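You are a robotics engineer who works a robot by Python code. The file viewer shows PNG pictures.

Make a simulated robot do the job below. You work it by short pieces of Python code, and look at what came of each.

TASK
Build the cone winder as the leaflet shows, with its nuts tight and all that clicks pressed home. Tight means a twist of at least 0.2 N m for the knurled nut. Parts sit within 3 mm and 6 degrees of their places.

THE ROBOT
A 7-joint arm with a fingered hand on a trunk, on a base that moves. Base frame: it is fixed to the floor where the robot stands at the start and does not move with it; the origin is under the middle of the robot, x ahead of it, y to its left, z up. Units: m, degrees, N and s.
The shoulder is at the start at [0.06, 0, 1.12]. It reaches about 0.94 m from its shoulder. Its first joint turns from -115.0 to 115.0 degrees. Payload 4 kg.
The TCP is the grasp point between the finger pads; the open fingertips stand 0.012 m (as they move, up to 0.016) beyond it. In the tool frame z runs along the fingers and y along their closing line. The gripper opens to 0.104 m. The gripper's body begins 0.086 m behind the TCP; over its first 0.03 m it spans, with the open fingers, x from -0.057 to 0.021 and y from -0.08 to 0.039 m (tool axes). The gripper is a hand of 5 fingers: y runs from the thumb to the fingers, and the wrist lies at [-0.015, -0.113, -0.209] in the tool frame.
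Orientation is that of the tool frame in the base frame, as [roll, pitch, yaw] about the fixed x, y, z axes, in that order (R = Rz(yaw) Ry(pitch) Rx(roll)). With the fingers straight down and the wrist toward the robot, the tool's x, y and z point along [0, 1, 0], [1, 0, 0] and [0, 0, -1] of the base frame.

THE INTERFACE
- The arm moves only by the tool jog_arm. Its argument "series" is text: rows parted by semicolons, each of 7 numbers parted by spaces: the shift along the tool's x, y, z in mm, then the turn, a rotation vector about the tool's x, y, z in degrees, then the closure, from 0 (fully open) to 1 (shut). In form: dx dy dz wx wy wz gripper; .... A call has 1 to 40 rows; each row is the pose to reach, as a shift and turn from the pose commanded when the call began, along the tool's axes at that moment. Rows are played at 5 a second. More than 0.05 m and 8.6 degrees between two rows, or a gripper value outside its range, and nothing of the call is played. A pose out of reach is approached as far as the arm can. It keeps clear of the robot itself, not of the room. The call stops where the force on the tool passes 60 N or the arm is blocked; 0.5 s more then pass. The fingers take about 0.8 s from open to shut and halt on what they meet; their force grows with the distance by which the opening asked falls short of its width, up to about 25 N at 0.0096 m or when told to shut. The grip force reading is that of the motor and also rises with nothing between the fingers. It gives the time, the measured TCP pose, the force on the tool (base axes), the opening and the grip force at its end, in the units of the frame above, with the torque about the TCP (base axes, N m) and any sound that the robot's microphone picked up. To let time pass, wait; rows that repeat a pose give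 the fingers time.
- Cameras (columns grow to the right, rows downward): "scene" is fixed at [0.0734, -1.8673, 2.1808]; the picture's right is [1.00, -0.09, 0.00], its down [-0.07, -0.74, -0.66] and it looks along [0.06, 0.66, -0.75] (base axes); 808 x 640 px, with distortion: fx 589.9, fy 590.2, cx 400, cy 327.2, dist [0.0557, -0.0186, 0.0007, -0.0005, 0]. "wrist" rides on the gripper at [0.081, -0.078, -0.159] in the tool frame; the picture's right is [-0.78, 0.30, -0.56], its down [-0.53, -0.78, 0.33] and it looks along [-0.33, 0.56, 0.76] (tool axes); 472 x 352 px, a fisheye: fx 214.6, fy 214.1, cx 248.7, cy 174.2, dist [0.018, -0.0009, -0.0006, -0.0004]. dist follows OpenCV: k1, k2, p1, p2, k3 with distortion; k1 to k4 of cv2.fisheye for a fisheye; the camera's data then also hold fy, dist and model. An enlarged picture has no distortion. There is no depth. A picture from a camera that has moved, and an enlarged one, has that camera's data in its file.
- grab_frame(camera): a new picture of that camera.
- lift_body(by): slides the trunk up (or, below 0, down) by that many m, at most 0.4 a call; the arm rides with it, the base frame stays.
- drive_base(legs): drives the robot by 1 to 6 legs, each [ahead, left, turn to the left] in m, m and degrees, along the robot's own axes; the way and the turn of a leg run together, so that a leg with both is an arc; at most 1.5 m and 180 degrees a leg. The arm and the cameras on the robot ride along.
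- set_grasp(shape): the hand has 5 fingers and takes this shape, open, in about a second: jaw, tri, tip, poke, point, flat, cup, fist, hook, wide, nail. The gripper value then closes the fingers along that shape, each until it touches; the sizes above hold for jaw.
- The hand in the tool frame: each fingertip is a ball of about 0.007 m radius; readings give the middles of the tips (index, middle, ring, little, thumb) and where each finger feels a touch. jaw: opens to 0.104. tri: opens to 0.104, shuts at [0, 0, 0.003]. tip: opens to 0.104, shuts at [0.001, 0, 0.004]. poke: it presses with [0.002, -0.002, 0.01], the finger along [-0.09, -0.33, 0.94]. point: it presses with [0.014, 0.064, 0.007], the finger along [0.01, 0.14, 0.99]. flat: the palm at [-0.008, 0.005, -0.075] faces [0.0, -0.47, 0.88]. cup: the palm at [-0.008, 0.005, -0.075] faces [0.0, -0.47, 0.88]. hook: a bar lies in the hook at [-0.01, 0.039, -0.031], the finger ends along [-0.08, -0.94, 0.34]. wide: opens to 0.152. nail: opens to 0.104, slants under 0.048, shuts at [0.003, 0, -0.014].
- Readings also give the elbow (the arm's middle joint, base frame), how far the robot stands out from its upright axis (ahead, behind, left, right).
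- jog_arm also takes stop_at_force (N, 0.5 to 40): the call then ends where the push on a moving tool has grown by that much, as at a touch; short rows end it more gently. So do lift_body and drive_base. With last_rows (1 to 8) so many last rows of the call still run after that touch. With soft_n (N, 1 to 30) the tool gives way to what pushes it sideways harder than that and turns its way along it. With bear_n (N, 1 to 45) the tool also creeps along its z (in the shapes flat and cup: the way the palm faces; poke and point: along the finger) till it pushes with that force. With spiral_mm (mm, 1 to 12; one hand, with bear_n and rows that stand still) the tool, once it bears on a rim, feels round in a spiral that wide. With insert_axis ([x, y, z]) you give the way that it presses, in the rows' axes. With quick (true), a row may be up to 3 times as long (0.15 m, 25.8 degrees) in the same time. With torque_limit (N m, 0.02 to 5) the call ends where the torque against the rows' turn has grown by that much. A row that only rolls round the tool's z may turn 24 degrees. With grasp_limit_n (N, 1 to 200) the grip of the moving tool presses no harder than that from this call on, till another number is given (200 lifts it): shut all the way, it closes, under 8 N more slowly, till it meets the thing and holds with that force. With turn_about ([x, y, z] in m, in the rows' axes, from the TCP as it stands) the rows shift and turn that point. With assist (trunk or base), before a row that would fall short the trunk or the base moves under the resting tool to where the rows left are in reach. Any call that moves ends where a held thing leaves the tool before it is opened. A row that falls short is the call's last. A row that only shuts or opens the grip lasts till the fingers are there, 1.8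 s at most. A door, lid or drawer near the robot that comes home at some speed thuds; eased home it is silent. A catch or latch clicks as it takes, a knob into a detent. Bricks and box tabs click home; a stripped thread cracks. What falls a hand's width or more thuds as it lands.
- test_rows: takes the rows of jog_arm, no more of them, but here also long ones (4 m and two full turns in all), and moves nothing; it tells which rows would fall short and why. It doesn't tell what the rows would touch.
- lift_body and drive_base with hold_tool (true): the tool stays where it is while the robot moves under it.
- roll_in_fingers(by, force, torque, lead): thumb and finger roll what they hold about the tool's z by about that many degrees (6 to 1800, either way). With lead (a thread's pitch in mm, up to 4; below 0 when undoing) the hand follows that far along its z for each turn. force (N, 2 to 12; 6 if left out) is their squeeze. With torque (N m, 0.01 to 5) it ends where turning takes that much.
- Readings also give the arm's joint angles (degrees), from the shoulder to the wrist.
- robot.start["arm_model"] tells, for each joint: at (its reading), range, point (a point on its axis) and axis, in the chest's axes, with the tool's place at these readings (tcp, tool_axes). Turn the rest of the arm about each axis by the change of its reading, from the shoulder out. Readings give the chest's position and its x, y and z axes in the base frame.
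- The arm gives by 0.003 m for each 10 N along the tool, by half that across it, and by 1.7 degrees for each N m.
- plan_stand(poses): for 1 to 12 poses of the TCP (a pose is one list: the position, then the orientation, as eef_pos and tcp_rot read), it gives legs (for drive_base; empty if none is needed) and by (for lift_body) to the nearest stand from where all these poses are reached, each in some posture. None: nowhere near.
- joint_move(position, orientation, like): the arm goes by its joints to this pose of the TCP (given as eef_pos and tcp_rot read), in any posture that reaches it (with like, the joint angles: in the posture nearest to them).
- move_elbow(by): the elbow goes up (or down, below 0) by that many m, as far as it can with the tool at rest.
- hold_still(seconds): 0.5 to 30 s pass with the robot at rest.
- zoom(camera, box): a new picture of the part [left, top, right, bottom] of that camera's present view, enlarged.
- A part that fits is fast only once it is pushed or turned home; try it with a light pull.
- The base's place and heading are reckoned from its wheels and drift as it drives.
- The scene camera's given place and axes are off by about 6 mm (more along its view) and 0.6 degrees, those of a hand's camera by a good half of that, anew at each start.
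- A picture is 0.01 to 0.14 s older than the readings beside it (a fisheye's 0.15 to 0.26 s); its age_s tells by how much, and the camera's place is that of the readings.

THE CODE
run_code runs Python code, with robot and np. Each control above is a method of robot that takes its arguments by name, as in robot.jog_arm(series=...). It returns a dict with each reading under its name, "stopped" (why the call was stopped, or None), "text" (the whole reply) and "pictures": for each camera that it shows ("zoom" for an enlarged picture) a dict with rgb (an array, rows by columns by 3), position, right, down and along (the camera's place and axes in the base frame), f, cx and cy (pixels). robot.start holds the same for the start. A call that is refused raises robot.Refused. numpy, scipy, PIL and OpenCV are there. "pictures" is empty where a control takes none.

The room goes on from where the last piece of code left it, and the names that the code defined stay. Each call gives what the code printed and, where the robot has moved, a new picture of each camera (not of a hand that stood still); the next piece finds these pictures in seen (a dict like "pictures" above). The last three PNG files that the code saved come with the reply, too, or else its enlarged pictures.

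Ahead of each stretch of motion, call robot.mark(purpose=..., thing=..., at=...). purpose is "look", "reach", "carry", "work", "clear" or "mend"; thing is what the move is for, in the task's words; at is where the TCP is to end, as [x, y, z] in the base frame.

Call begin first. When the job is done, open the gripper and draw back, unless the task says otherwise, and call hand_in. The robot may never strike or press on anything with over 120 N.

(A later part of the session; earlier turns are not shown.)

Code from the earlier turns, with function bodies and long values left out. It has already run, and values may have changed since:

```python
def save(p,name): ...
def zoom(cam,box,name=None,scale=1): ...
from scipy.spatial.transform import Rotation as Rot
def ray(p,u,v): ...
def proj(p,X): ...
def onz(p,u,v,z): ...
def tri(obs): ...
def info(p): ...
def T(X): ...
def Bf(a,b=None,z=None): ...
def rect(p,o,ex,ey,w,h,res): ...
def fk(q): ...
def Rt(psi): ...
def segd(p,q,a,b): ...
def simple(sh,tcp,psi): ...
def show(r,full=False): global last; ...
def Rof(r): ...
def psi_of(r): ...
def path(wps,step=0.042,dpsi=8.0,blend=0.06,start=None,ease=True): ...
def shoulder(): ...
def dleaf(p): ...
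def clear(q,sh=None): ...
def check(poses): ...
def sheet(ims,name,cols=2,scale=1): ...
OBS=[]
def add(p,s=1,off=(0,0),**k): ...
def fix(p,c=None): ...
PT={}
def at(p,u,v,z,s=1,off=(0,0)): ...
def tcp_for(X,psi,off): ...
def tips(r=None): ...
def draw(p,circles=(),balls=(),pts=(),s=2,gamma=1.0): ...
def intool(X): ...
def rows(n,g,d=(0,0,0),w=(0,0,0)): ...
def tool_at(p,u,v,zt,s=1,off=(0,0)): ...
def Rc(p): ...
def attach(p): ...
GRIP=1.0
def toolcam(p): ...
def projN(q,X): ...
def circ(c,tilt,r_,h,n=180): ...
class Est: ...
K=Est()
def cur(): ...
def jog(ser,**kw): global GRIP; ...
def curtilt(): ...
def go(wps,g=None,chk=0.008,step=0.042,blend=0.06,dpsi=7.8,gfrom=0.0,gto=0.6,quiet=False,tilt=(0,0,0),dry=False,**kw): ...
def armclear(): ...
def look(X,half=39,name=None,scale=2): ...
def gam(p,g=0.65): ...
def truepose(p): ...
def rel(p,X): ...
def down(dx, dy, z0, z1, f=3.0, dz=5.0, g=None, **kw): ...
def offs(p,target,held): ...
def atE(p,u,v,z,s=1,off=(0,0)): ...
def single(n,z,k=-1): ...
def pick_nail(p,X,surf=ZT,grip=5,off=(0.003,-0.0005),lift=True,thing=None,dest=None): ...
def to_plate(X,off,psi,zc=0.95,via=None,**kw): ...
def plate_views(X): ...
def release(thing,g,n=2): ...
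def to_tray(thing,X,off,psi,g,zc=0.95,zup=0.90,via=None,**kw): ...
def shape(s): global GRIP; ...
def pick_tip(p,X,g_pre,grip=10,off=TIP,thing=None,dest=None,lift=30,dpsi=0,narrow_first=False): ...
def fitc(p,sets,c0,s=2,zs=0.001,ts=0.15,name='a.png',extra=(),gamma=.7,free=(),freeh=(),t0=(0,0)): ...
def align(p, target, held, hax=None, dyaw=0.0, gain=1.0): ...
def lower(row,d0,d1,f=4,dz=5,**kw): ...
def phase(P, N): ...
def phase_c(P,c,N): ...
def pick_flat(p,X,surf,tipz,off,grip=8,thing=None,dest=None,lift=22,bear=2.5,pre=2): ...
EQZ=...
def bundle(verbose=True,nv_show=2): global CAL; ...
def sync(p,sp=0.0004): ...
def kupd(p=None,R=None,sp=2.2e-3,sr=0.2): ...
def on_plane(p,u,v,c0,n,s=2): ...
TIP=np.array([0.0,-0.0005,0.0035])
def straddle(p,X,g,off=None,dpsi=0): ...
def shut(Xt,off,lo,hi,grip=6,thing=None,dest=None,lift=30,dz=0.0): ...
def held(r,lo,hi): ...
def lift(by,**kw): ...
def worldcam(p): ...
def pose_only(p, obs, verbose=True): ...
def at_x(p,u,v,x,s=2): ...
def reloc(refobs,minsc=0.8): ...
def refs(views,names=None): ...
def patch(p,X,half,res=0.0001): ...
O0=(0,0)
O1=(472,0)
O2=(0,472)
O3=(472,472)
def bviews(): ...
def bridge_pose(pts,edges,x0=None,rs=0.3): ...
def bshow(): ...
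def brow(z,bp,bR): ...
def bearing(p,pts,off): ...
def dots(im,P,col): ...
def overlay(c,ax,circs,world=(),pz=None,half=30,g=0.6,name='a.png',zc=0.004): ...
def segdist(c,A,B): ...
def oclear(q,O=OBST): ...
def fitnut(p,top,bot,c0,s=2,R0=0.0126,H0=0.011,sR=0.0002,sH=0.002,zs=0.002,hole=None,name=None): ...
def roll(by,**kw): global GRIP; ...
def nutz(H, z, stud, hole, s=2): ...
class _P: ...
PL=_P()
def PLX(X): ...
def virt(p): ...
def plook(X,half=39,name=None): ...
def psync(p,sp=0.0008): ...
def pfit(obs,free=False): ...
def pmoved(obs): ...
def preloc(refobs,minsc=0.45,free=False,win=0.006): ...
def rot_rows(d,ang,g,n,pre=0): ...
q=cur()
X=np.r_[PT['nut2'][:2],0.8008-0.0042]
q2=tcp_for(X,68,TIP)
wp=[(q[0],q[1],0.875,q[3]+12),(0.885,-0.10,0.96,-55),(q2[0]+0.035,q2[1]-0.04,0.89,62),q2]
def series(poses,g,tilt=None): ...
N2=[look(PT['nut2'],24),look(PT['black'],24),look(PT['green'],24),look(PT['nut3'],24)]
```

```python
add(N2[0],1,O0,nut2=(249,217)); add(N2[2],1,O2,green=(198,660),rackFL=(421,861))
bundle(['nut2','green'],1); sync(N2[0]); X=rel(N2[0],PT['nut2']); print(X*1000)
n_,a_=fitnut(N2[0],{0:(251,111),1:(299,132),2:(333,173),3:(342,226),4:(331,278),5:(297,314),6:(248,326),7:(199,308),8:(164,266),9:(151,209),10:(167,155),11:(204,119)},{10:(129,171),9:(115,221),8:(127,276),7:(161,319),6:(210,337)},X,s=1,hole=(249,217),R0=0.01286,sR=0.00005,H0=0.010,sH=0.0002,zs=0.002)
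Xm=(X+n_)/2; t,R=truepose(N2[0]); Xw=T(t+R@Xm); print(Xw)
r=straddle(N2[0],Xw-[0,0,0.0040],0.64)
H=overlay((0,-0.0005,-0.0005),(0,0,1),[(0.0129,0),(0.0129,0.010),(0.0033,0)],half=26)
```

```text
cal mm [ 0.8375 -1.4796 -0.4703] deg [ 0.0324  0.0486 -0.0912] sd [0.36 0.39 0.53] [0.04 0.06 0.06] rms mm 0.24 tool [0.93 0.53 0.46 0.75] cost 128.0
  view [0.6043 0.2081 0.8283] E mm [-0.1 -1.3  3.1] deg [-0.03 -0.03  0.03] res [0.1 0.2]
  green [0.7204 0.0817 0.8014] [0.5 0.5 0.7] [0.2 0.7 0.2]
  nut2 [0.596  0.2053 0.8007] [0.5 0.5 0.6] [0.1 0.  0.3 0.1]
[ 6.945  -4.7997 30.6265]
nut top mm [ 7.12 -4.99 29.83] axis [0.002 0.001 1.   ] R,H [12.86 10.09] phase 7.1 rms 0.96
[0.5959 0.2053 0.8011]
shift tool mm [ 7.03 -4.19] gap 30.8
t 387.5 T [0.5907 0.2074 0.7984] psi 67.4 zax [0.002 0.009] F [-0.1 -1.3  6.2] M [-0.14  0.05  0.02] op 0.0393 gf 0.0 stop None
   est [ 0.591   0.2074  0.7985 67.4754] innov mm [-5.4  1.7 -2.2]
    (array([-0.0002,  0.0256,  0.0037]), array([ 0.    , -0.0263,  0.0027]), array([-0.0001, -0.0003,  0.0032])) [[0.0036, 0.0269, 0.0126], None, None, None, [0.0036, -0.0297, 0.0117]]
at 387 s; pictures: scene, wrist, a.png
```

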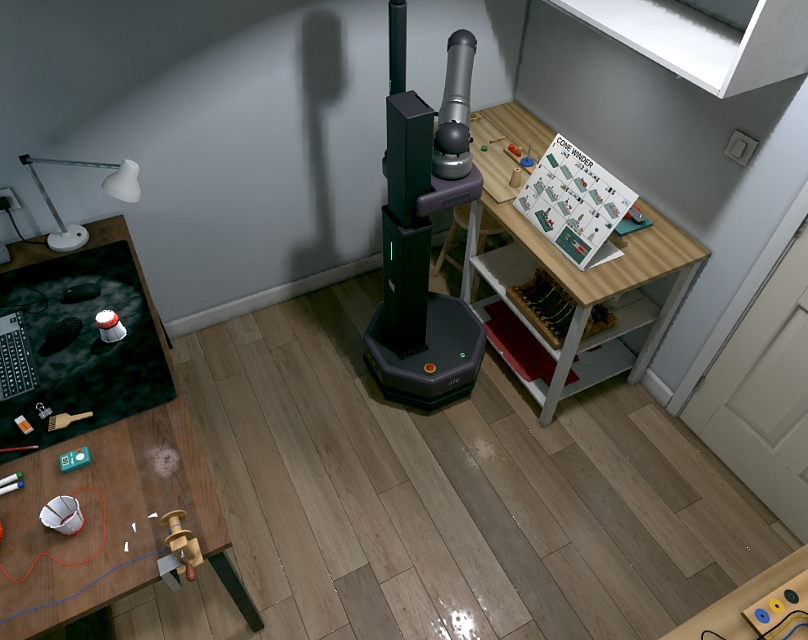

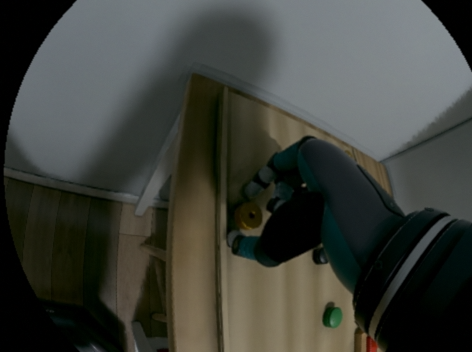

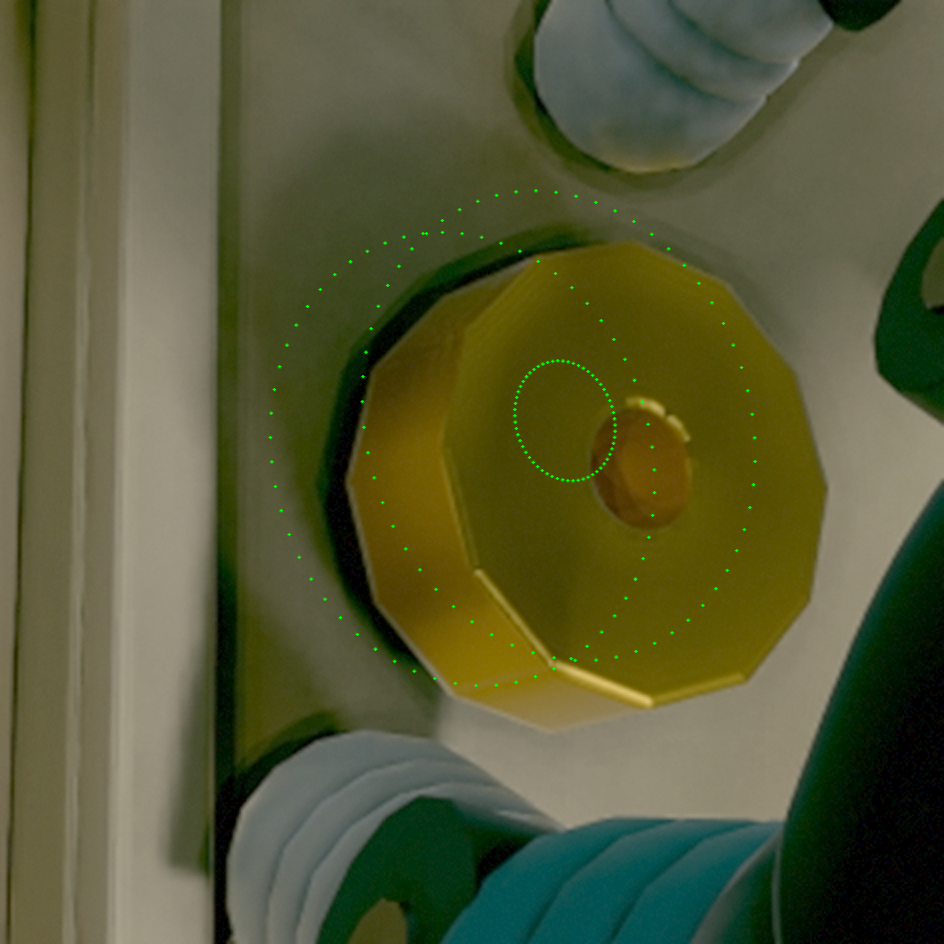

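```python
n_,a_=fitnut(H,{0:(634,242),1:(724,282),2:(796,372),3:(828,490),4:(810,603),5:(746,682),6:(652,706),7:(553,665),8:(477,571),9:(441,450),10:(464,335),11:(535,257)},{11:(446,296),10:(372,372),9:(347,483),8:(377,603),7:(453,693),6:(552,732)},np.array([-0.005,-0.001,-0.0015]),hole=(642,469),R0=0.01286,sR=0.00005,H0=0.010,sH=0.0002,zs=0.001)
dx,dy=n_[0]*1000-0.0,n_[1]*1000+0.4
r=jog('%.2f %.2f -3 0 0 0 0.64; %.2f %.2f -3 0 0 0 0.64; %.2f %.2f -2.6 0 0 0 0.64'%(dx*.3,dy*.3,dx,dy,dx,dy)); print(tips(),r.get('touch'))
H=overlay((0,-0.0005,-0.0005),(0,0,1),[(0.0129,0),(0.0129,0.010),(0.0033,0)],half=26)
```

```text
nut top mm [-4.96 -1.05 -1.44] axis [-0.006 -0.009  1.   ] R,H [12.86  9.88] phase 6.8 rms 0.91
t 388.6 T [0.5947 0.2033 0.8   ] psi 67.4 zax [0.001 0.007] F [0.5 0.2 0.8] M [ 0.01 -0.    0.01] op 0.034 gf 0.1 stop None
   est [ 0.5955  0.2046  0.801  67.4046] innov mm [-1.2 -1.9 -1.4]
(array([0.0003, 0.0257, 0.0031]), array([ 0.    , -0.0262,  0.0025]), array([ 0.0001, -0.0003,  0.0028])) [None, None, None, None, [0.004, -0.029, 0.0123]]
at 389 s; pictures: scene, wrist, a.png
```

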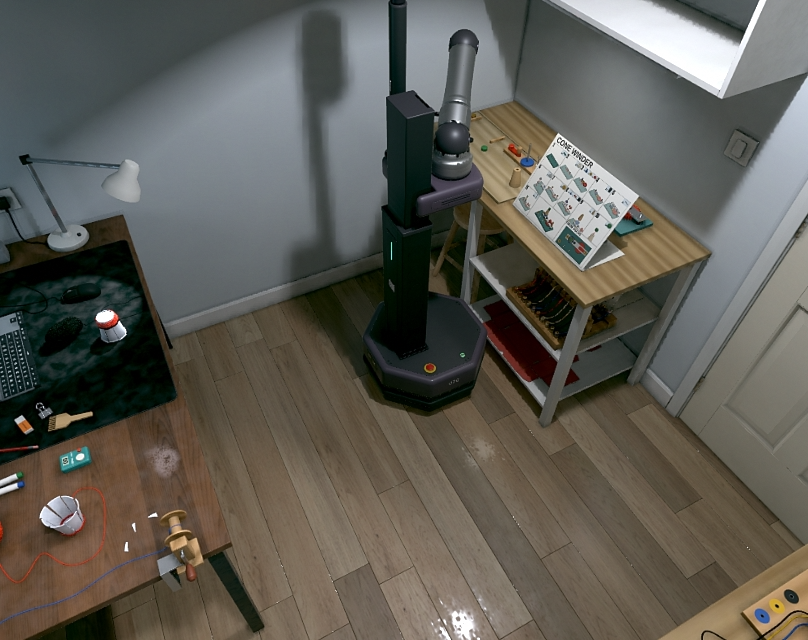

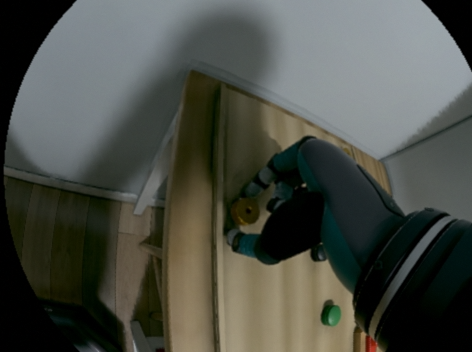

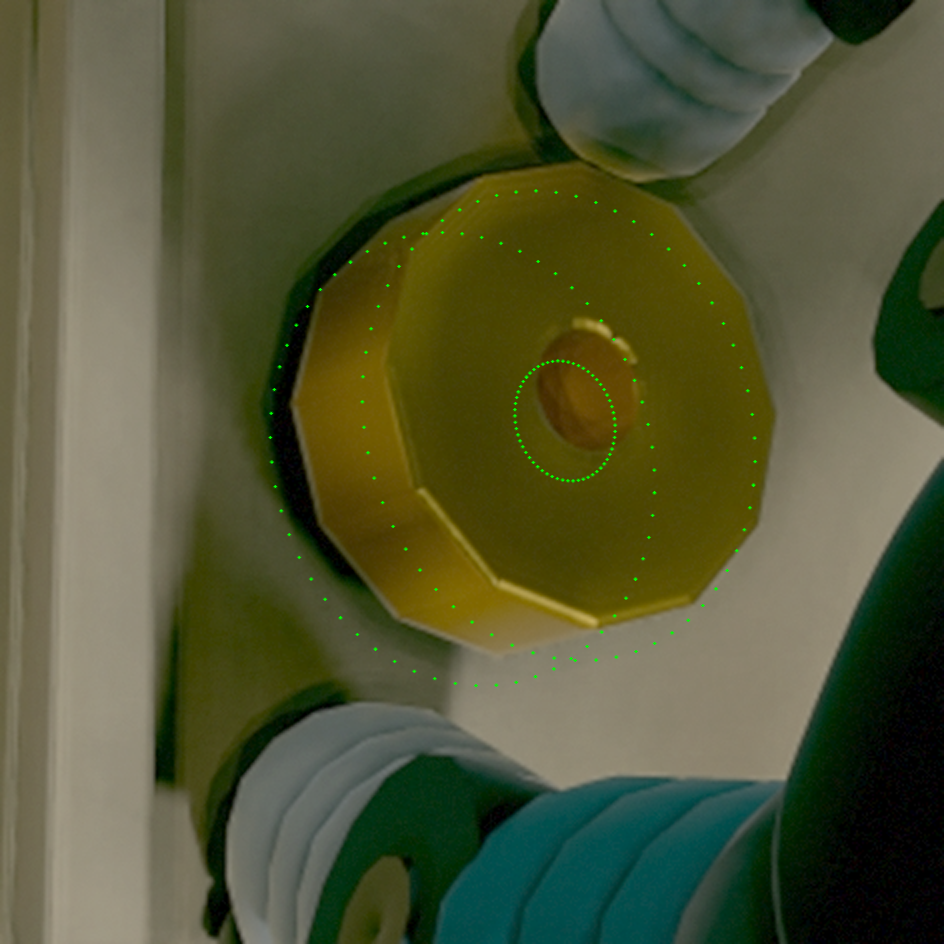

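```python
dest=tcp_for(PLX(PT['sR_t']),-55,TIP)[:3]
ok=shut(np.array([-0.0002,0.0014]),(0.0,-0.0002),0.020,0.030,grip=6,thing='knurled nut',dest=dest,lift=20,dz=-1.0)
print(ok); H4=look(T(K.p+K.R@np.array([0.001,0,0.003])),26,'a.png')
```

```text
t 390.4 T [0.5962 0.2056 0.8015] psi 67.4 zax [0.001 0.007] F [-0.2  0.1 -0.5] M [ 0.01  0.04 -0.02] op 0.0183 gf 5.3 stop None
   est [ 0.5964  0.2061  0.8019 67.455 ] innov mm [-0.2 -0.7 -0.6]
    (array([-0.0001,  0.0161,  0.004 ]), array([ 0.0002, -0.019 ,  0.0025]), array([ 0.0001, -0.0014,  0.0033])) [[0.0003, 0.0105, 0.0039], None, None, None, [0.0001, -0.0135, 0.0031]]
t 391.6 T [0.596  0.2052 0.821 ] psi 67.4 zax [0.001 0.007] F [-0.4 -0.1 -1.2] M [-0.04 -0.05  0.02] op 0.0182 gf 6.0 stop None
   est [ 0.5963  0.2058  0.8218 67.4471] innov mm [-0.4 -0.8 -0.9]
    (array([-0.0001,  0.0161,  0.004 ]), array([ 0.0002, -0.019 ,  0.0025]), array([ 0.0001, -0.0014,  0.0033])) [[-0.0002, 0.0104, 0.004], None, None, None, [0.0006, -0.0127, 0.003]]
True
at 392 s; pictures: scene, wrist, a.png
```

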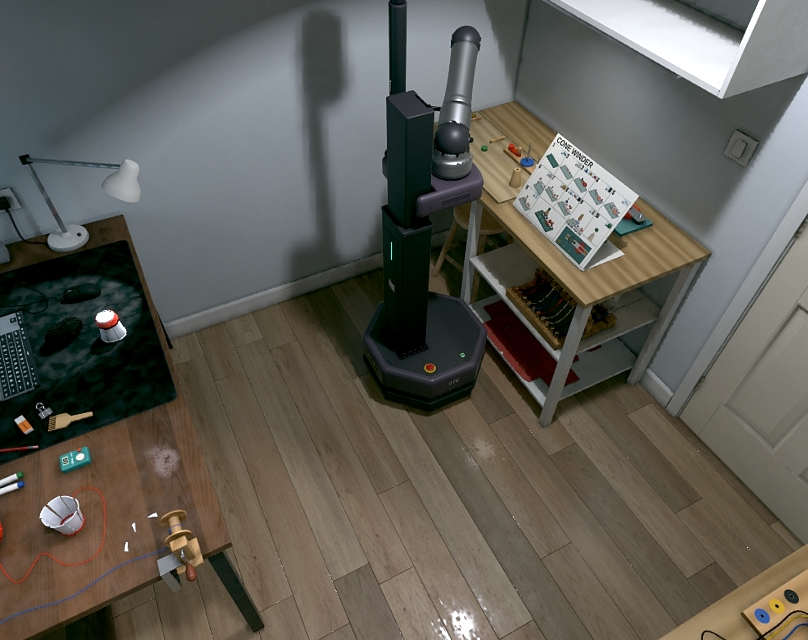

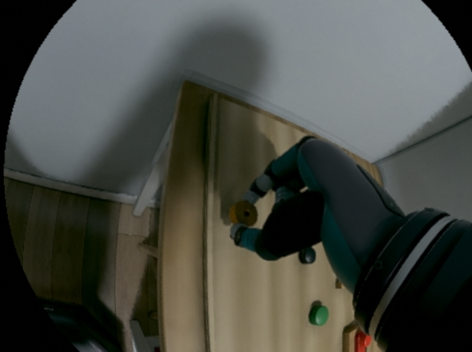

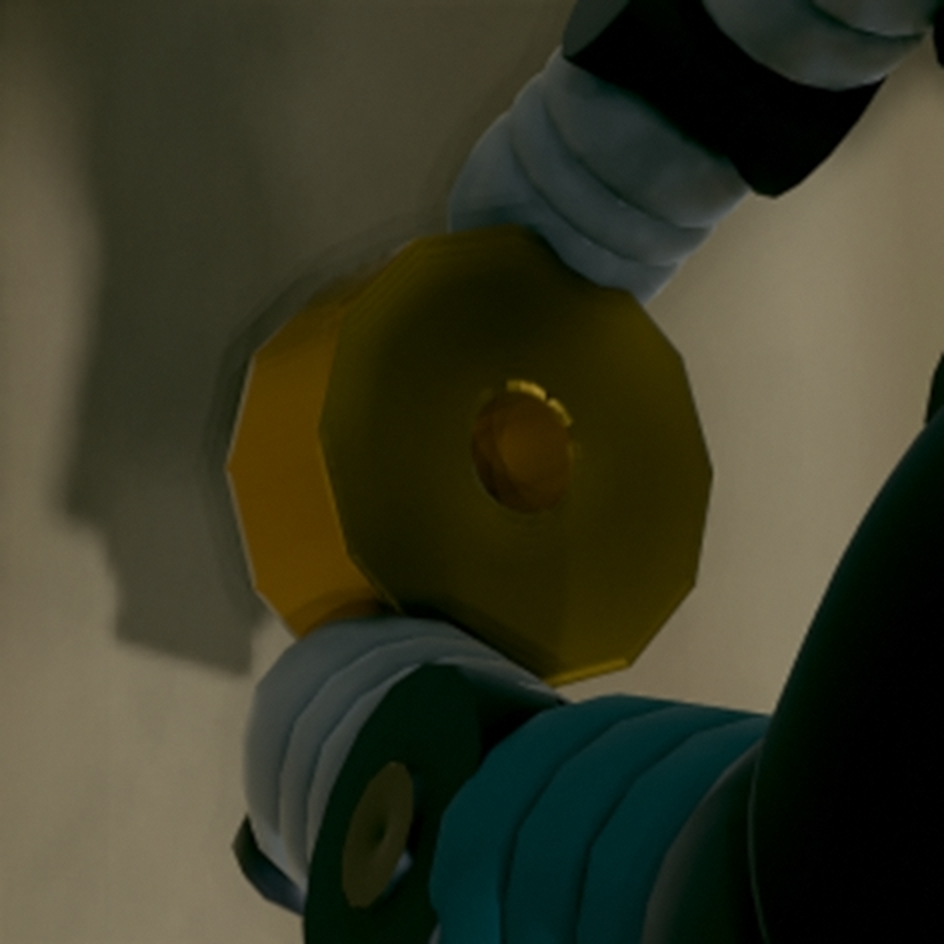

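```python
n2,an2=fitnut(H4,{0:(515,224),2:(681,354),3:(714,472),4:(696,584),5:(630,666),8:(353,557),9:(320,432),10:(341,317),11:(415,241)},{10:(254,353),9:(227,466),8:(256,590)},np.array([0,-0.001,0.0]),hole=(522,451),R0=0.01286,sR=0.00005,H0=0.010,sH=0.0002,zs=0.001)
OBS[:]=[(p,('nut2_old' if n=='nut2' else n),u,v) for p,n,u,v in OBS]; EQZ[4]=['nut1_old','nut2_old','nut3']
hb=n2+an2*0.014
r=lift(0.06)
c=cur(); q=tcp_for(PLX(PT['sR_t'])+[0,0,0.016],-48,hb)
wp=[(c[0]+0.03,c[1]-0.035,0.925,c[3]-6),(0.90,-0.12,0.97,-22),(q[0],q[1]+0.06,0.93,-48),q]
for x in path(wp): print(np.round(x,3),np.round(clear(x),3))
r=go(wp,chk=0.01); print(tips(),r.get('touch'))
S1=[plook(PT['sR_t'],30),plook(PT['cBR'],24),plook(PT['cBL'],24),plook(PT['yel_t'],24),plook(PT['sL_t'],24),plook(PT['h2'],24),plook(PT['h1'],24),plook(PT['red_t']+[0,0,0.011],24)]
sheet([gam(p,.7) for p in S1[:4]],'a.png'); sheet([gam(p,.7) for p in S1[4:]],'b.png')
```

```text
nut top mm [ 0.26 -1.57 -0.75] axis [-0.001 -0.006  1.   ] R,H [12.88  9.94] phase 6.3 rms 0.77
t 392.8 T [0.5956 0.2047 0.8807] psi 67.4 zax [0.001 0.007] F [ 0.1 -0.2 -0.5] M [-0.01 -0.02  0.  ] op 0.0182 gf 6.2 stop None
   est [ 0.5959  0.2054  0.8812 67.4087] sh [ 0.306  -0.3117  1.217 ]
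[ 0.605  0.195  0.894 65.664] [0.382 0.407 0.134 0.237 0.207]
[ 0.623  0.175  0.915 61.632] [0.367 0.388 0.156 0.225 0.22 ]
[ 0.649  0.146  0.928 54.28 ] [0.346 0.36  0.188 0.212 0.232]
[ 0.675  0.118  0.933 46.452] [0.325 0.334 0.219 0.201 0.24 ]
[ 0.701  0.091  0.937 38.623] [0.3   0.308 0.25  0.19  0.243]
[ 0.727  0.064  0.942 30.794] [0.276 0.283 0.264 0.179 0.244]
[ 0.752  0.037  0.946 22.965] [0.253 0.258 0.276 0.166 0.241]
[ 0.778  0.009  0.95  15.136] [0.227 0.233 0.29  0.154 0.236]
[ 0.804 -0.018  0.954  7.307] [0.203 0.209 0.305 0.14  0.227]
[ 0.829 -0.045  0.958 -0.521] [0.182 0.186 0.321 0.126 0.215]
[ 0.855 -0.072  0.963 -8.35 ] [0.164 0.163 0.338 0.112 0.2  ]
[  0.88   -0.103   0.966 -16.033] [0.147 0.14  0.361 0.099 0.184]
[  0.898  -0.14    0.967 -22.015] [0.126 0.124 0.392 0.089 0.175]
[  0.908  -0.18    0.964 -25.65 ] [0.102 0.116 0.43  0.083 0.176]
[  0.914  -0.22    0.961 -28.134] [0.082 0.112 0.469 0.079 0.179]
[  0.919  -0.261   0.957 -30.618] [0.067 0.107 0.508 0.076 0.179]
[  0.925  -0.301   0.953 -33.102] [0.059 0.102 0.548 0.074 0.176]
[  0.931  -0.342   0.949 -35.586] [0.062 0.098 0.587 0.072 0.171]
[  0.936  -0.382   0.945 -38.07 ] [0.066 0.093 0.627 0.072 0.163]
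[  0.942  -0.423   0.941 -40.554] [0.07  0.089 0.668 0.073 0.152]
[  0.948  -0.463   0.938 -43.038] [0.075 0.084 0.693 0.075 0.139]
[  0.953  -0.504   0.933 -45.465] [0.08  0.08  0.713 0.079 0.124]
[  0.957  -0.543   0.921 -47.315] [0.082 0.077 0.733 0.088 0.107]
[  0.959  -0.576   0.897 -48.   ] [0.071 0.076 0.752 0.104 0.092]
[  0.959  -0.596   0.876 -48.   ] [0.056 0.076 0.764 0.116 0.081]
[  0.959  -0.604   0.868 -48.   ] [0.049 0.076 0.769 0.12  0.076]
rows 26 min leaf/back/left/cup/reach [0.049 0.076 0.134 0.072 0.076] [25 24  0 18 25]
t 399.3 T [ 0.9636 -0.6042  0.876 ] psi -47.5 zax [ 0.006 -0.009] F [ 0.8 -0.1 -0.2] M [0.03 0.01 0.01] op 0.0182 gf 6.6 stop None
   est [  0.9615  -0.6042   0.8723 -47.7145] innov mm [4.9 0.1 8.5]
   q [9.5, 77.1, -23.8, 55.2, 2.0, 17.8, 37.1] elbow [ 0.6409 -0.3728  1.2957] ideal [ 0.6228 -0.4355  1.3053] armclear 0.054
(array([-0.0001,  0.0161,  0.004 ]), array([ 0.0002, -0.019 ,  0.0025]), array([ 0.0001, -0.0014,  0.0033])) [[-0.0004, 0.0107, 0.004], None, None, None, [-0.0003, -0.0133, 0.003]]
at 399 s; pictures: scene, wrist, a.png, b.png
```

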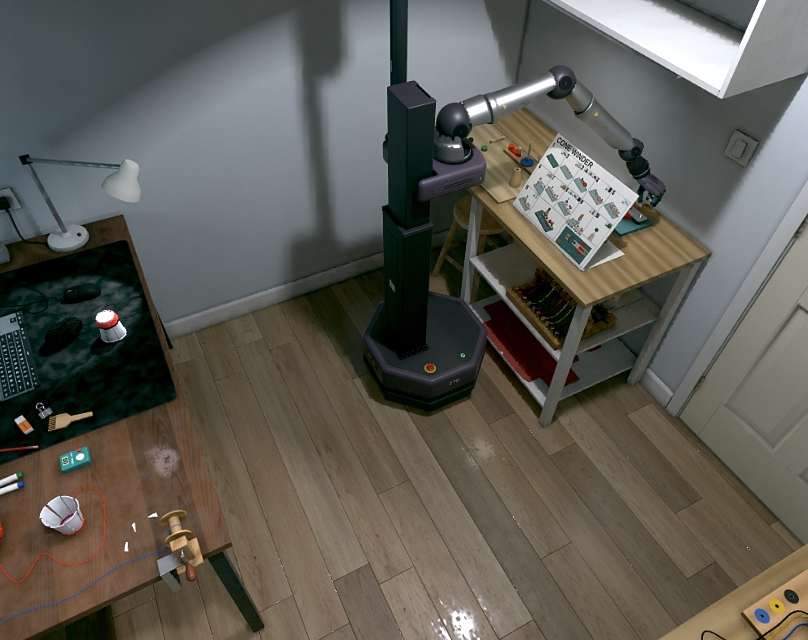

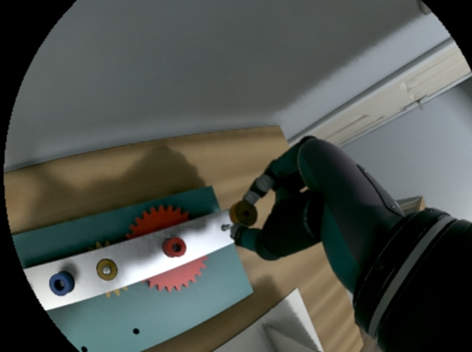

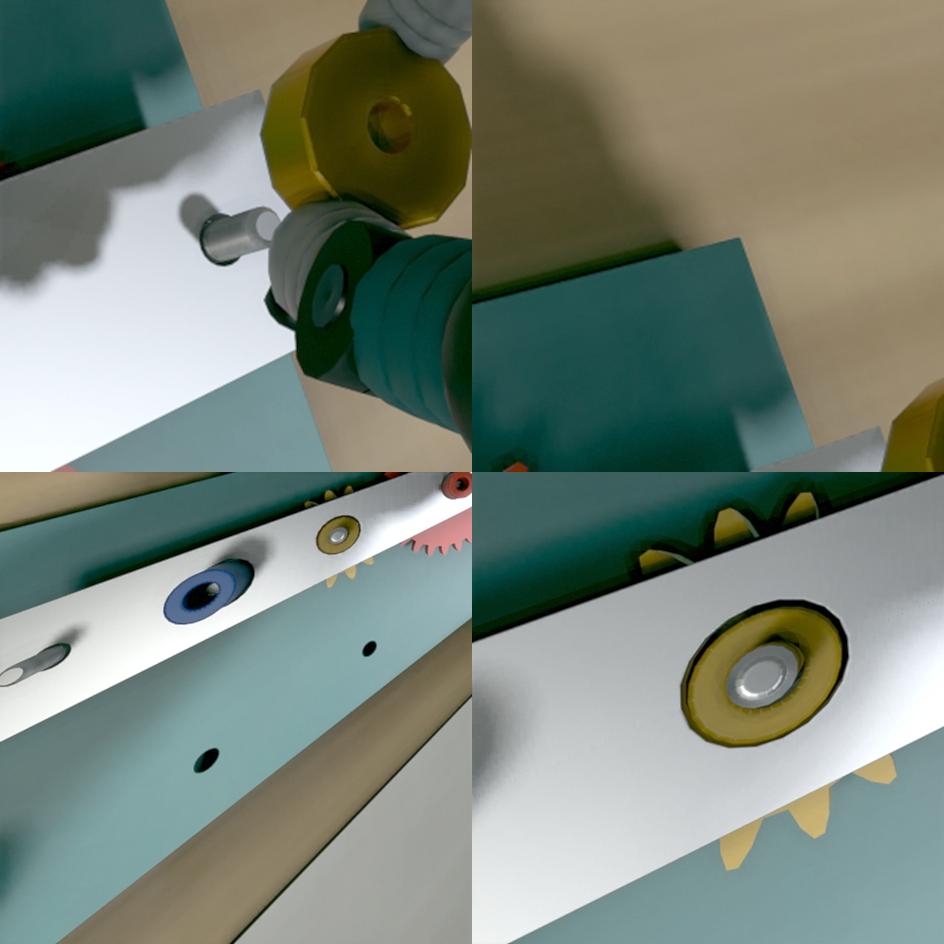

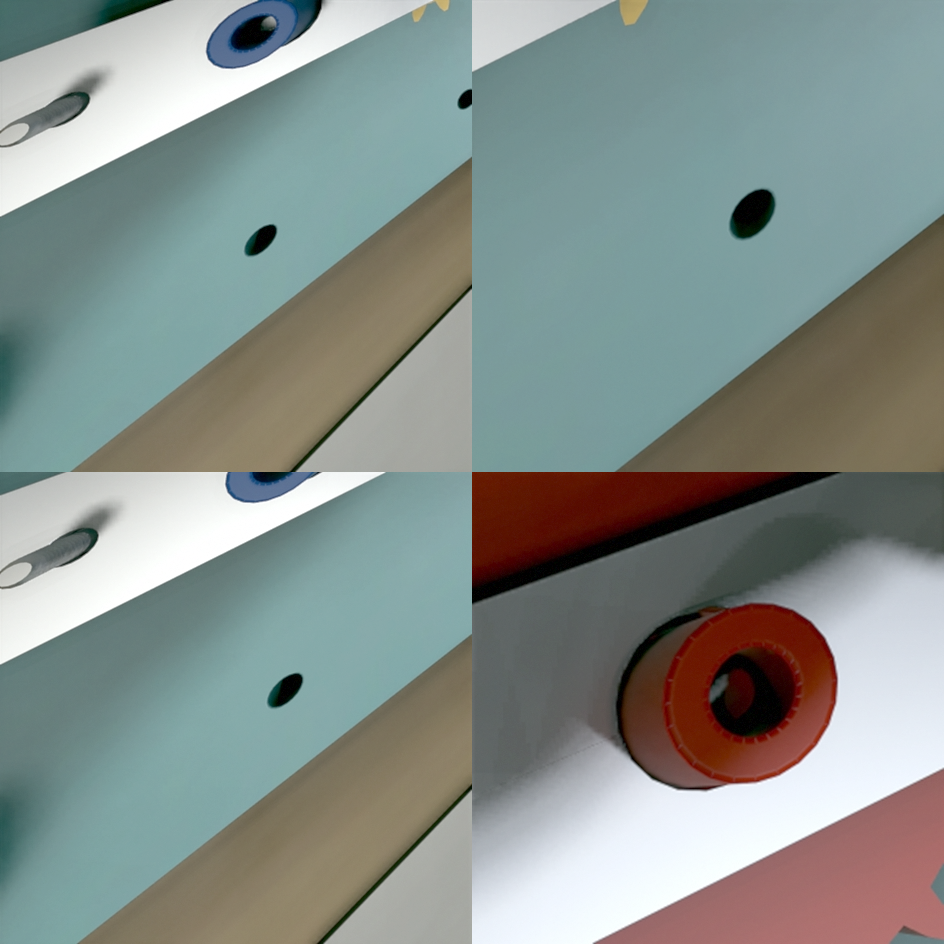

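```python
p_=plook(PT['cFR'],24,'a.png')
M=[(S1[0],'sR_t',267,226,O0),(S1[1],'cBR',740,238,O1),(S1[3],'yel_t',763,678,O3),(S1[5],'h2',752.5,214,O1),(S1[6],'h1',285,690.5,O2),(S1[6],'sL_t',16,574,O2)]
z=pmoved([(p['real'],n,u-o[0],v-o[1]) for p,n,u,v,o in M]); RS=z['obs']
print('stud top in tool',rel(z,PT['sR_t'])*1000,'held',hb*1000)
print('reading minus commanded, tool mm',K.R.T@(np.array(last['eef_pos'])-Bf(q[:3]))*1000)
```

```text
pose E mm [ 0.9  0.  -2.2] deg [-0.01  0.    0.25] {'sR_t': 0.15, 'cBR': 0.02, 'yel_t': 0.16, 'h2': 0.13, 'h1': 0.21, 'sL_t': 0.13}
   plate moved mm [ 5.  -3.1  0. ] deg -1.30
   pose E mm [ 0.   0.  -2.2] deg [-0.01  0.    0.  ] {'sR_t': 0.15, 'cBR': 0.03, 'yel_t': 0.16, 'h2': 0.13, 'h1': 0.21, 'sL_t': 0.13}
stud top in tool [-4.4545 -7.2298 34.6473] held [ 0.2428 -1.6598 13.2459]
reading minus commanded, tool mm [ 3.6386  3.3221 -8.4655]
at 399 s; pictures: a.png
```

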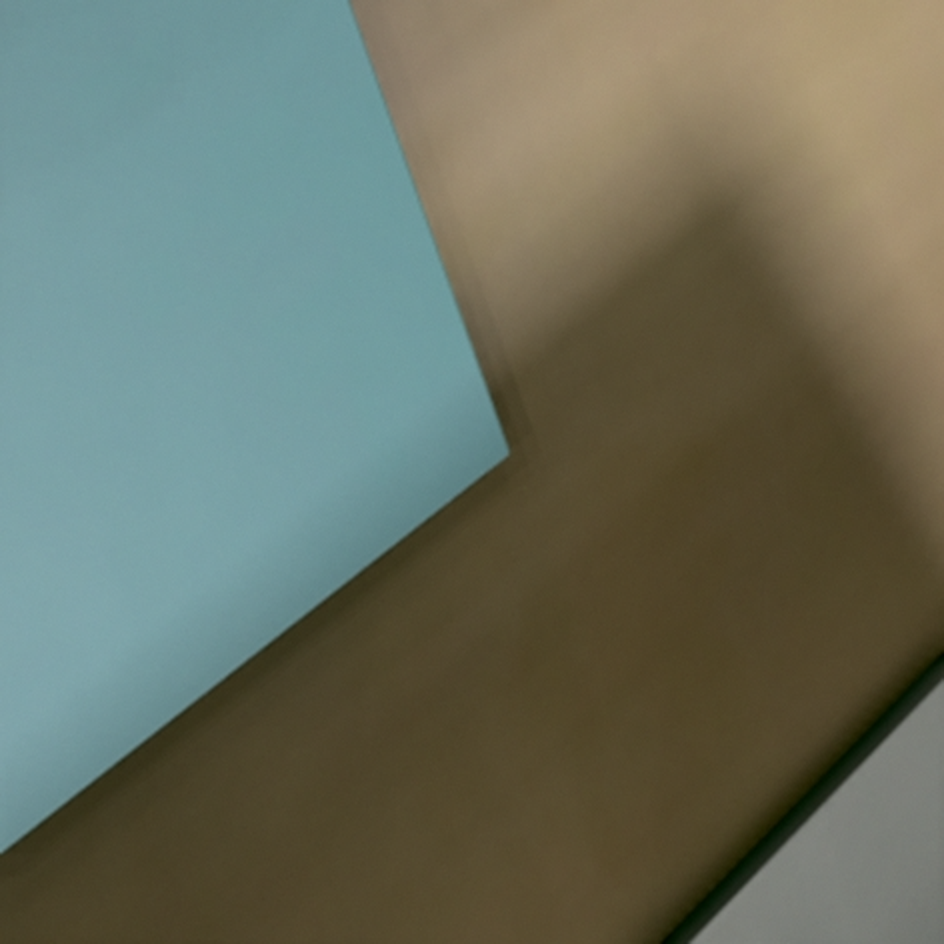

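```python
RS=RS+[(virt(p_['real']),'cFR',(510+.5)/2-.5,(454+.5)/2-.5)]; RS=[o for o in RS if o[1] not in('sR_t','sL_t')]
r=jog('-1.4 -2 4 0 0 0 1; -2.3 -3.4 8 0 0 0 1; -2.3 -3.4 9.5 0 0 0 1')
z=preloc(RS); print('stud top in tool',rel(z,PT['sR_t'])*1000,'held',hb*1000)
H=overlay(n2,an2,[(0.0129,0),(0.0129,0.010),(0.0033,0)],[(PT['sR_t'],0.003),(np.r_[PT['sR_t'][:2],0.8243],0.003)],z,zc=0.012)
```

```text
t 400.4 T [ 0.9598 -0.6023  0.8645] psi -47.5 zax [ 0.006 -0.009] F [-0.5  0.1 -1.4] M [-0.04 -0.   -0.02] op 0.0182 gf 6.5 stop None
   est [  0.9608  -0.6038   0.8636 -47.4807] innov mm [-1.2  1.7  1.1]
   pose E mm [ 1.8 -1.1  0.4] deg [-0.05  0.02  0.01] {'cBR': 0.02, 'yel_t': 0.19, 'h2': 0.06, 'h1': 0.21, 'cFR': 0.17}
stud top in tool [-2.9254 -3.1058 26.1064] held [ 0.2428 -1.6598 13.2459]
at 400 s; pictures: scene, wrist, a.png
```

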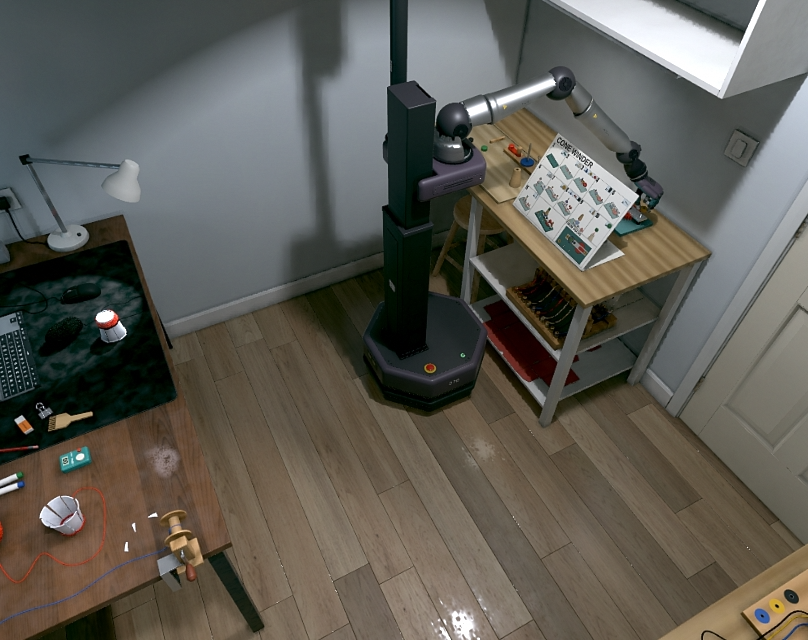

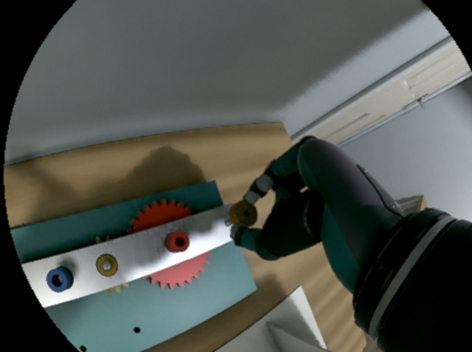

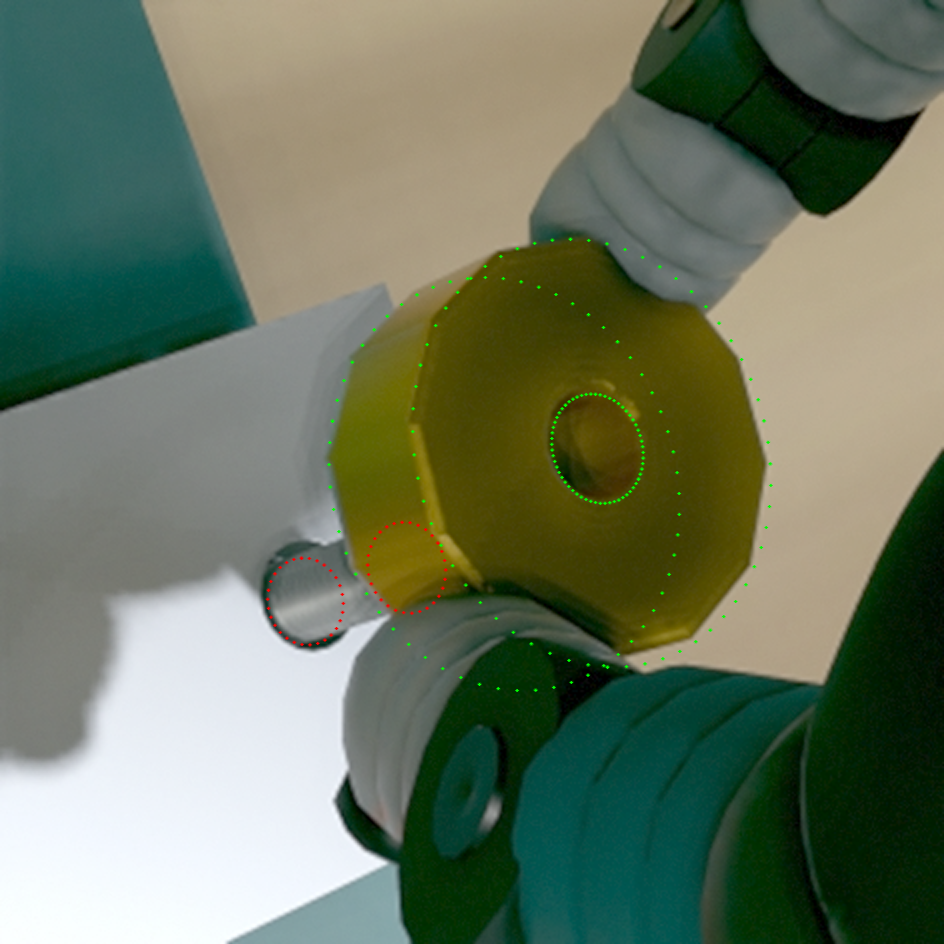

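```python
row=align(z,PT['sR_t'],hb)
r=jog(row(-8)+'; '+row(-3.5)+'; '+row(-2.5))
z=preloc(RS); X=rel(z,PT['sR_t']); print('stud top in tool',X*1000,'held',hb*1000)
if np.hypot(*(X-hb)[:2])<0.002:
    row=align(z,PT['sR_t'],hb)
    r=jog('; '.join(row(d) for d in (-1.2,1,3.5,6,8,10,11.5,13)),stop_at_force=5); print(tips(),r.get('touch'),r.get('sound'))
    z=preloc(RS); print('stud top in tool',rel(z,PT['sR_t'])*1000,'held',hb*1000)
H=overlay(n2,an2,[(0.0129,0),(0.0129,0.010),(0.0033,0)],[(PT['sR_t'],0.002)],z,zc=0.012)
```

```text
gap 12.9 row at entry -3.17 -1.45 12.86 0.00 0.00 0.00 1.0000
t 401.2 T [ 0.9542 -0.6041  0.8538] psi -47.5 zax [ 0.006 -0.009] F [-0.   0.4 -0.9] M [ 0.01 -0.02  0.  ] op 0.0182 gf 6.0 stop None
   est [  0.9574  -0.6041   0.854  -47.488 ] innov mm [-3.6  0.1 -0.2]
   pose E mm [ 1.5 -0.5  0.9] deg [0.   0.02 0.08] {'cBR': 0.04, 'yel_t': 0.12, 'h2': 0.11, 'h1': 0.12, 'cFR': 0.12}
stud top in tool [ 0.539  -1.1428 15.3988] held [ 0.2428 -1.6598 13.2459]
gap 2.1 row at entry 0.30 0.52 2.15 0.00 0.00 0.00 1.0000
t 403.6 T [ 0.956  -0.6044  0.8422] psi -47.5 zax [ 0.006 -0.009] F [-0.9  0.7  2. ] M [-0.03 -0.01  0.01] op 0.0181 gf 5.8 stop stopped in row 8: the force on the tool changed by as much as was asked; the commanded pose now lies on the row's line, as far along as the tool got
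   est [  0.9575  -0.6042   0.8422 -47.4994] innov mm [-1.8 -0.3  3.7]
(array([-0.0001,  0.0161,  0.004 ]), array([ 0.0002, -0.019 ,  0.0025]), array([ 0.0001, -0.0014,  0.0033])) [[0.0001, 0.0105, 0.0038], None, None, None, [-0.0004, -0.0131, 0.003]] None
   pose E mm [ 0.7 -1.3 -1.6] deg [-0.01  0.03 -0.01] {'cBR': 0.03, 'yel_t': 0.18, 'h2': 0.16, 'h1': 0.09, 'cFR': 0.11}
stud top in tool [ 0.3076 -1.8274  2.8283] held [ 0.2428 -1.6598 13.2459]
at 404 s; pictures: scene, wrist, a.png
```

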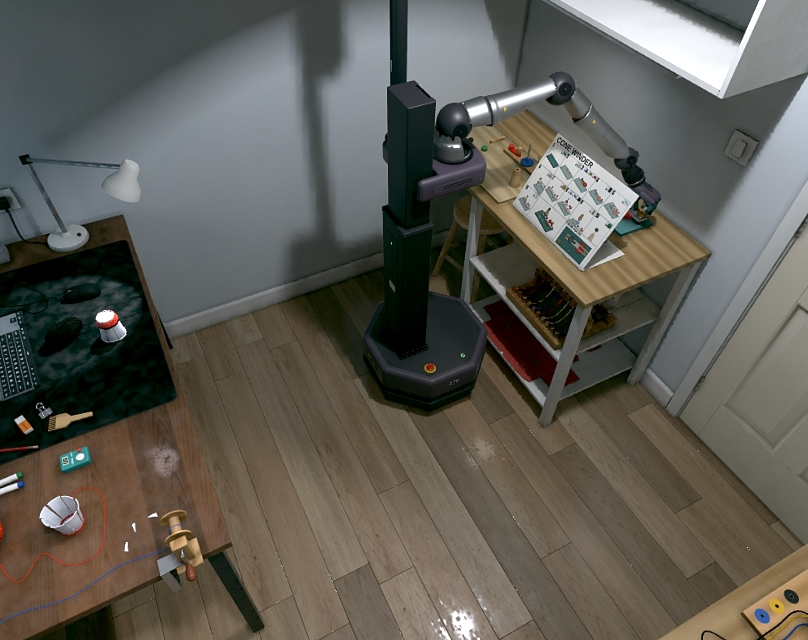

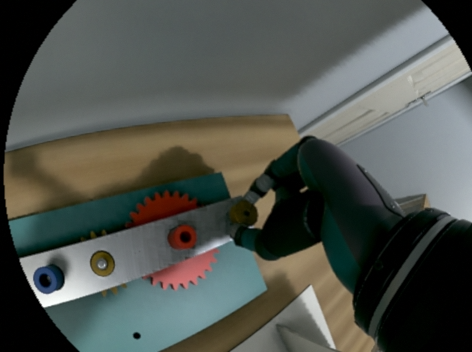

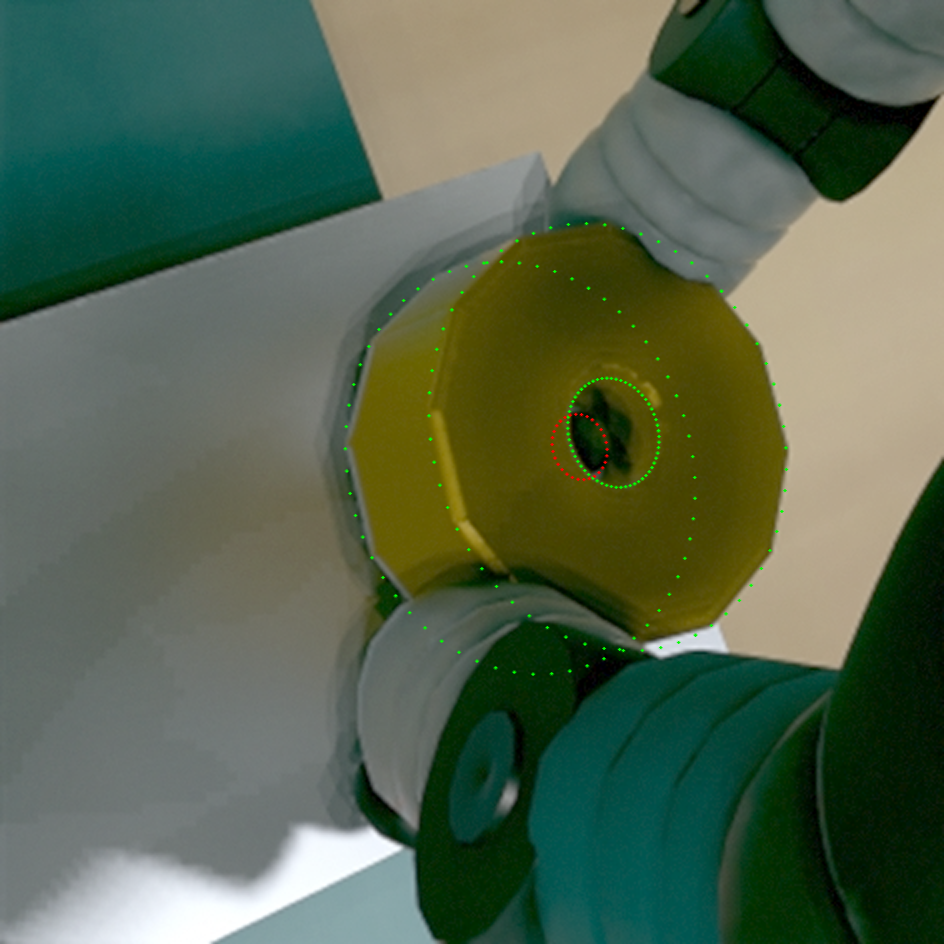

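```python
robot.mark(purpose='work',thing='knurled nut',at=Bf(cur()[:3]-[0,0,0.003]).tolist())
def roll(by,**kw):
    global GRIP
    r=robot.roll_in_fingers(by=by,**kw); GRIP=1-r['opening']/0.104
    K.P=K.P+np.eye(3)*0.003**2; K.Pr+=25; kupd(np.array(r['eef_pos']),Rof(r)); show(r); print({k:v for k,v in r.items() if k in('stopped','fingers rolled','strokes','sound','touch')},tips()); return r
r=roll(1200,force=6,lead=0.75)
z=preloc(RS,free=True); X=rel(z,PT['sR_t']); print('stud top in tool',X*1000)
H=overlay(X,(0,0,1),[(0.0129,0),(0.0129,0.010),(0.0033,0)],zc=0.006)
```

```text
t 462.9 T [ 0.9562 -0.6042  0.8396] psi -47.9 zax [-0.003 -0.005] F [0.7 0.2 0.9] M [ 0.02 -0.01  0.01] op 0.0295 gf 0.1 stop None
{'stopped': None, 'fingers rolled': 1190.0, 'strokes': 30} (array([0.0037, 0.0193, 0.0043]), array([-0.0041, -0.0221,  0.0038]), array([-0.0002, -0.0014,  0.004 ]))
   pose E mm [ 0.5 -0.1 -0.4] deg [-0.01  0.05 -0.02] {'cBR': 0.07, 'yel_t': 0.2, 'h2': 0.12, 'h1': 0.1, 'cFR': 0.17}
   plate moved mm [ 4.4 -3.   0. ] deg -1.28
   pose E mm [ 0.  -0.  -0.4] deg [-0.01  0.05  0.  ] {'cBR': 0.07, 'yel_t': 0.2, 'h2': 0.12, 'h1': 0.1, 'cFR': 0.17}
stud top in tool [ 1.1551 -1.9609  0.0289]
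at 463 s; pictures: scene, wrist, a.png
```

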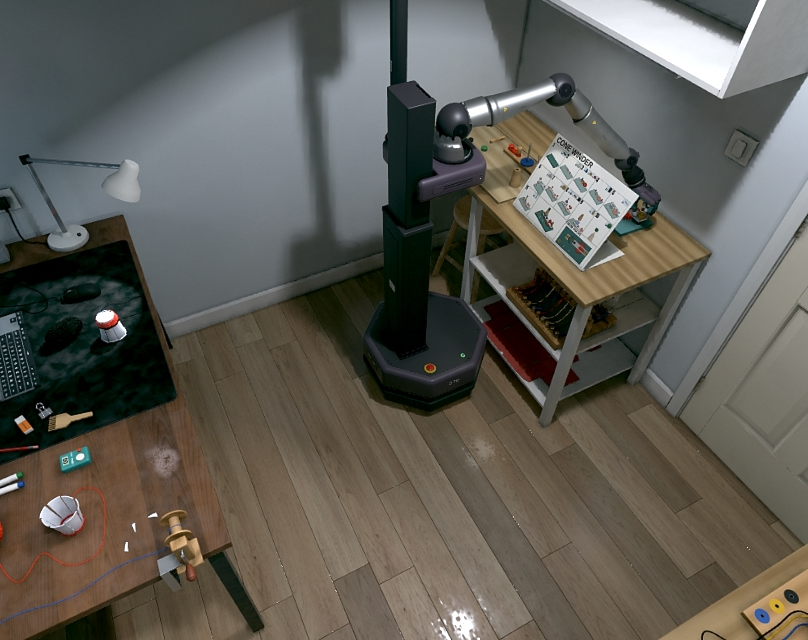

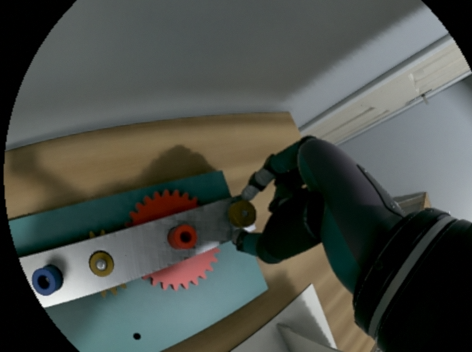

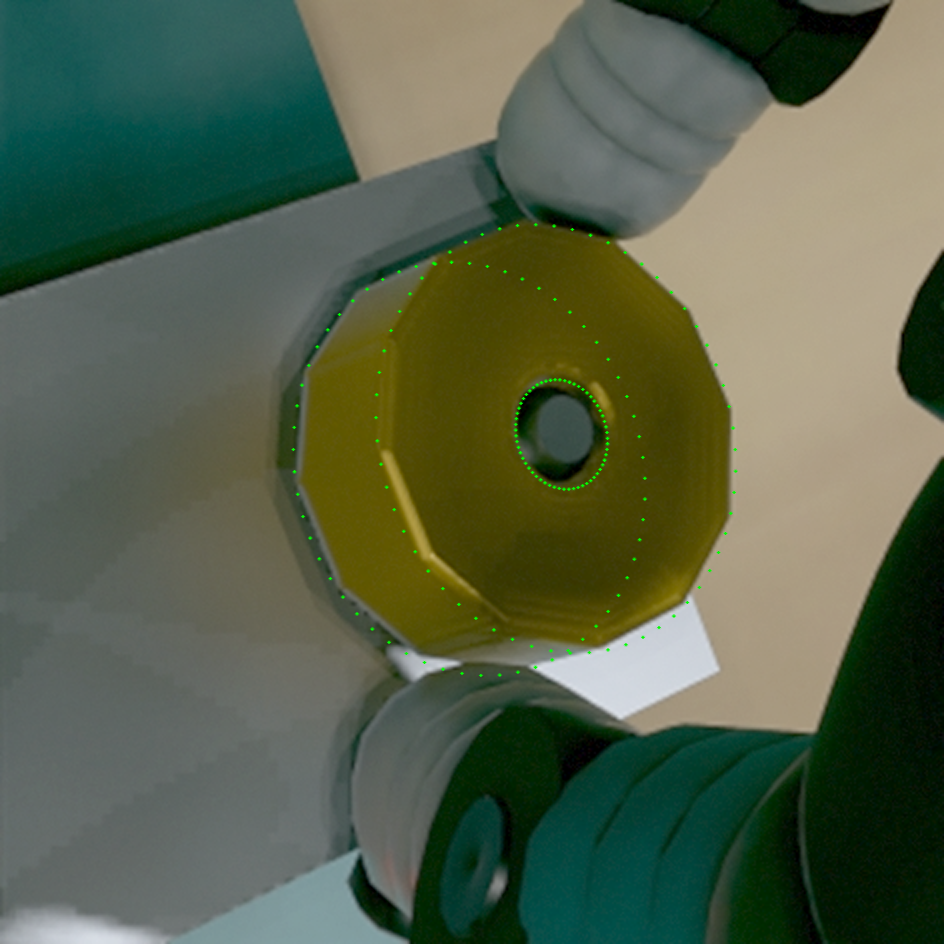

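```python
r=roll(240,force=8,lead=0.3)
z=preloc(RS,free=True); X=rel(z,PT['sR_t']); print('stud top in tool',X*1000)
H=overlay(X,(0,0,1),[(0.0129,0),(0.0129,0.010),(0.0033,0)],zc=0.006)
```

```text
t 504.3 T [ 0.9474 -0.6071  0.8376] psi -53.3 zax [-0.009 -0.011] F [-1.4 -1.8  0.4] M [ 0.01 -0.   -0.03] op 0.0002 gf 8.9 stop the grip shut on nothing
{'stopped': 'the grip shut on nothing', 'fingers rolled': 159.0, 'strokes': 5} (array([0.0022, 0.0053, 0.0038]), array([ 0.0003, -0.0045,  0.001 ]), array([0.0013, 0.0004, 0.0024]))
   lost cBR 0.41
   lost cFR 0.36
   pose E mm [-10.4  -4.6  -0.4] deg [-0.02  0.   -2.11] {'yel_t': 0.03, 'h2': 0.11, 'h1': 0.11}
   plate moved mm [9.9 1.3 0. ] deg 0.83
   pose E mm [-0.  -0.  -0.4] deg [-0.02  0.   -0.  ] {'yel_t': 0.03, 'h2': 0.11, 'h1': 0.11}
stud top in tool [19.8563  3.5828 -1.5476]
at 504 s; pictures: scene, wrist, a.png
```

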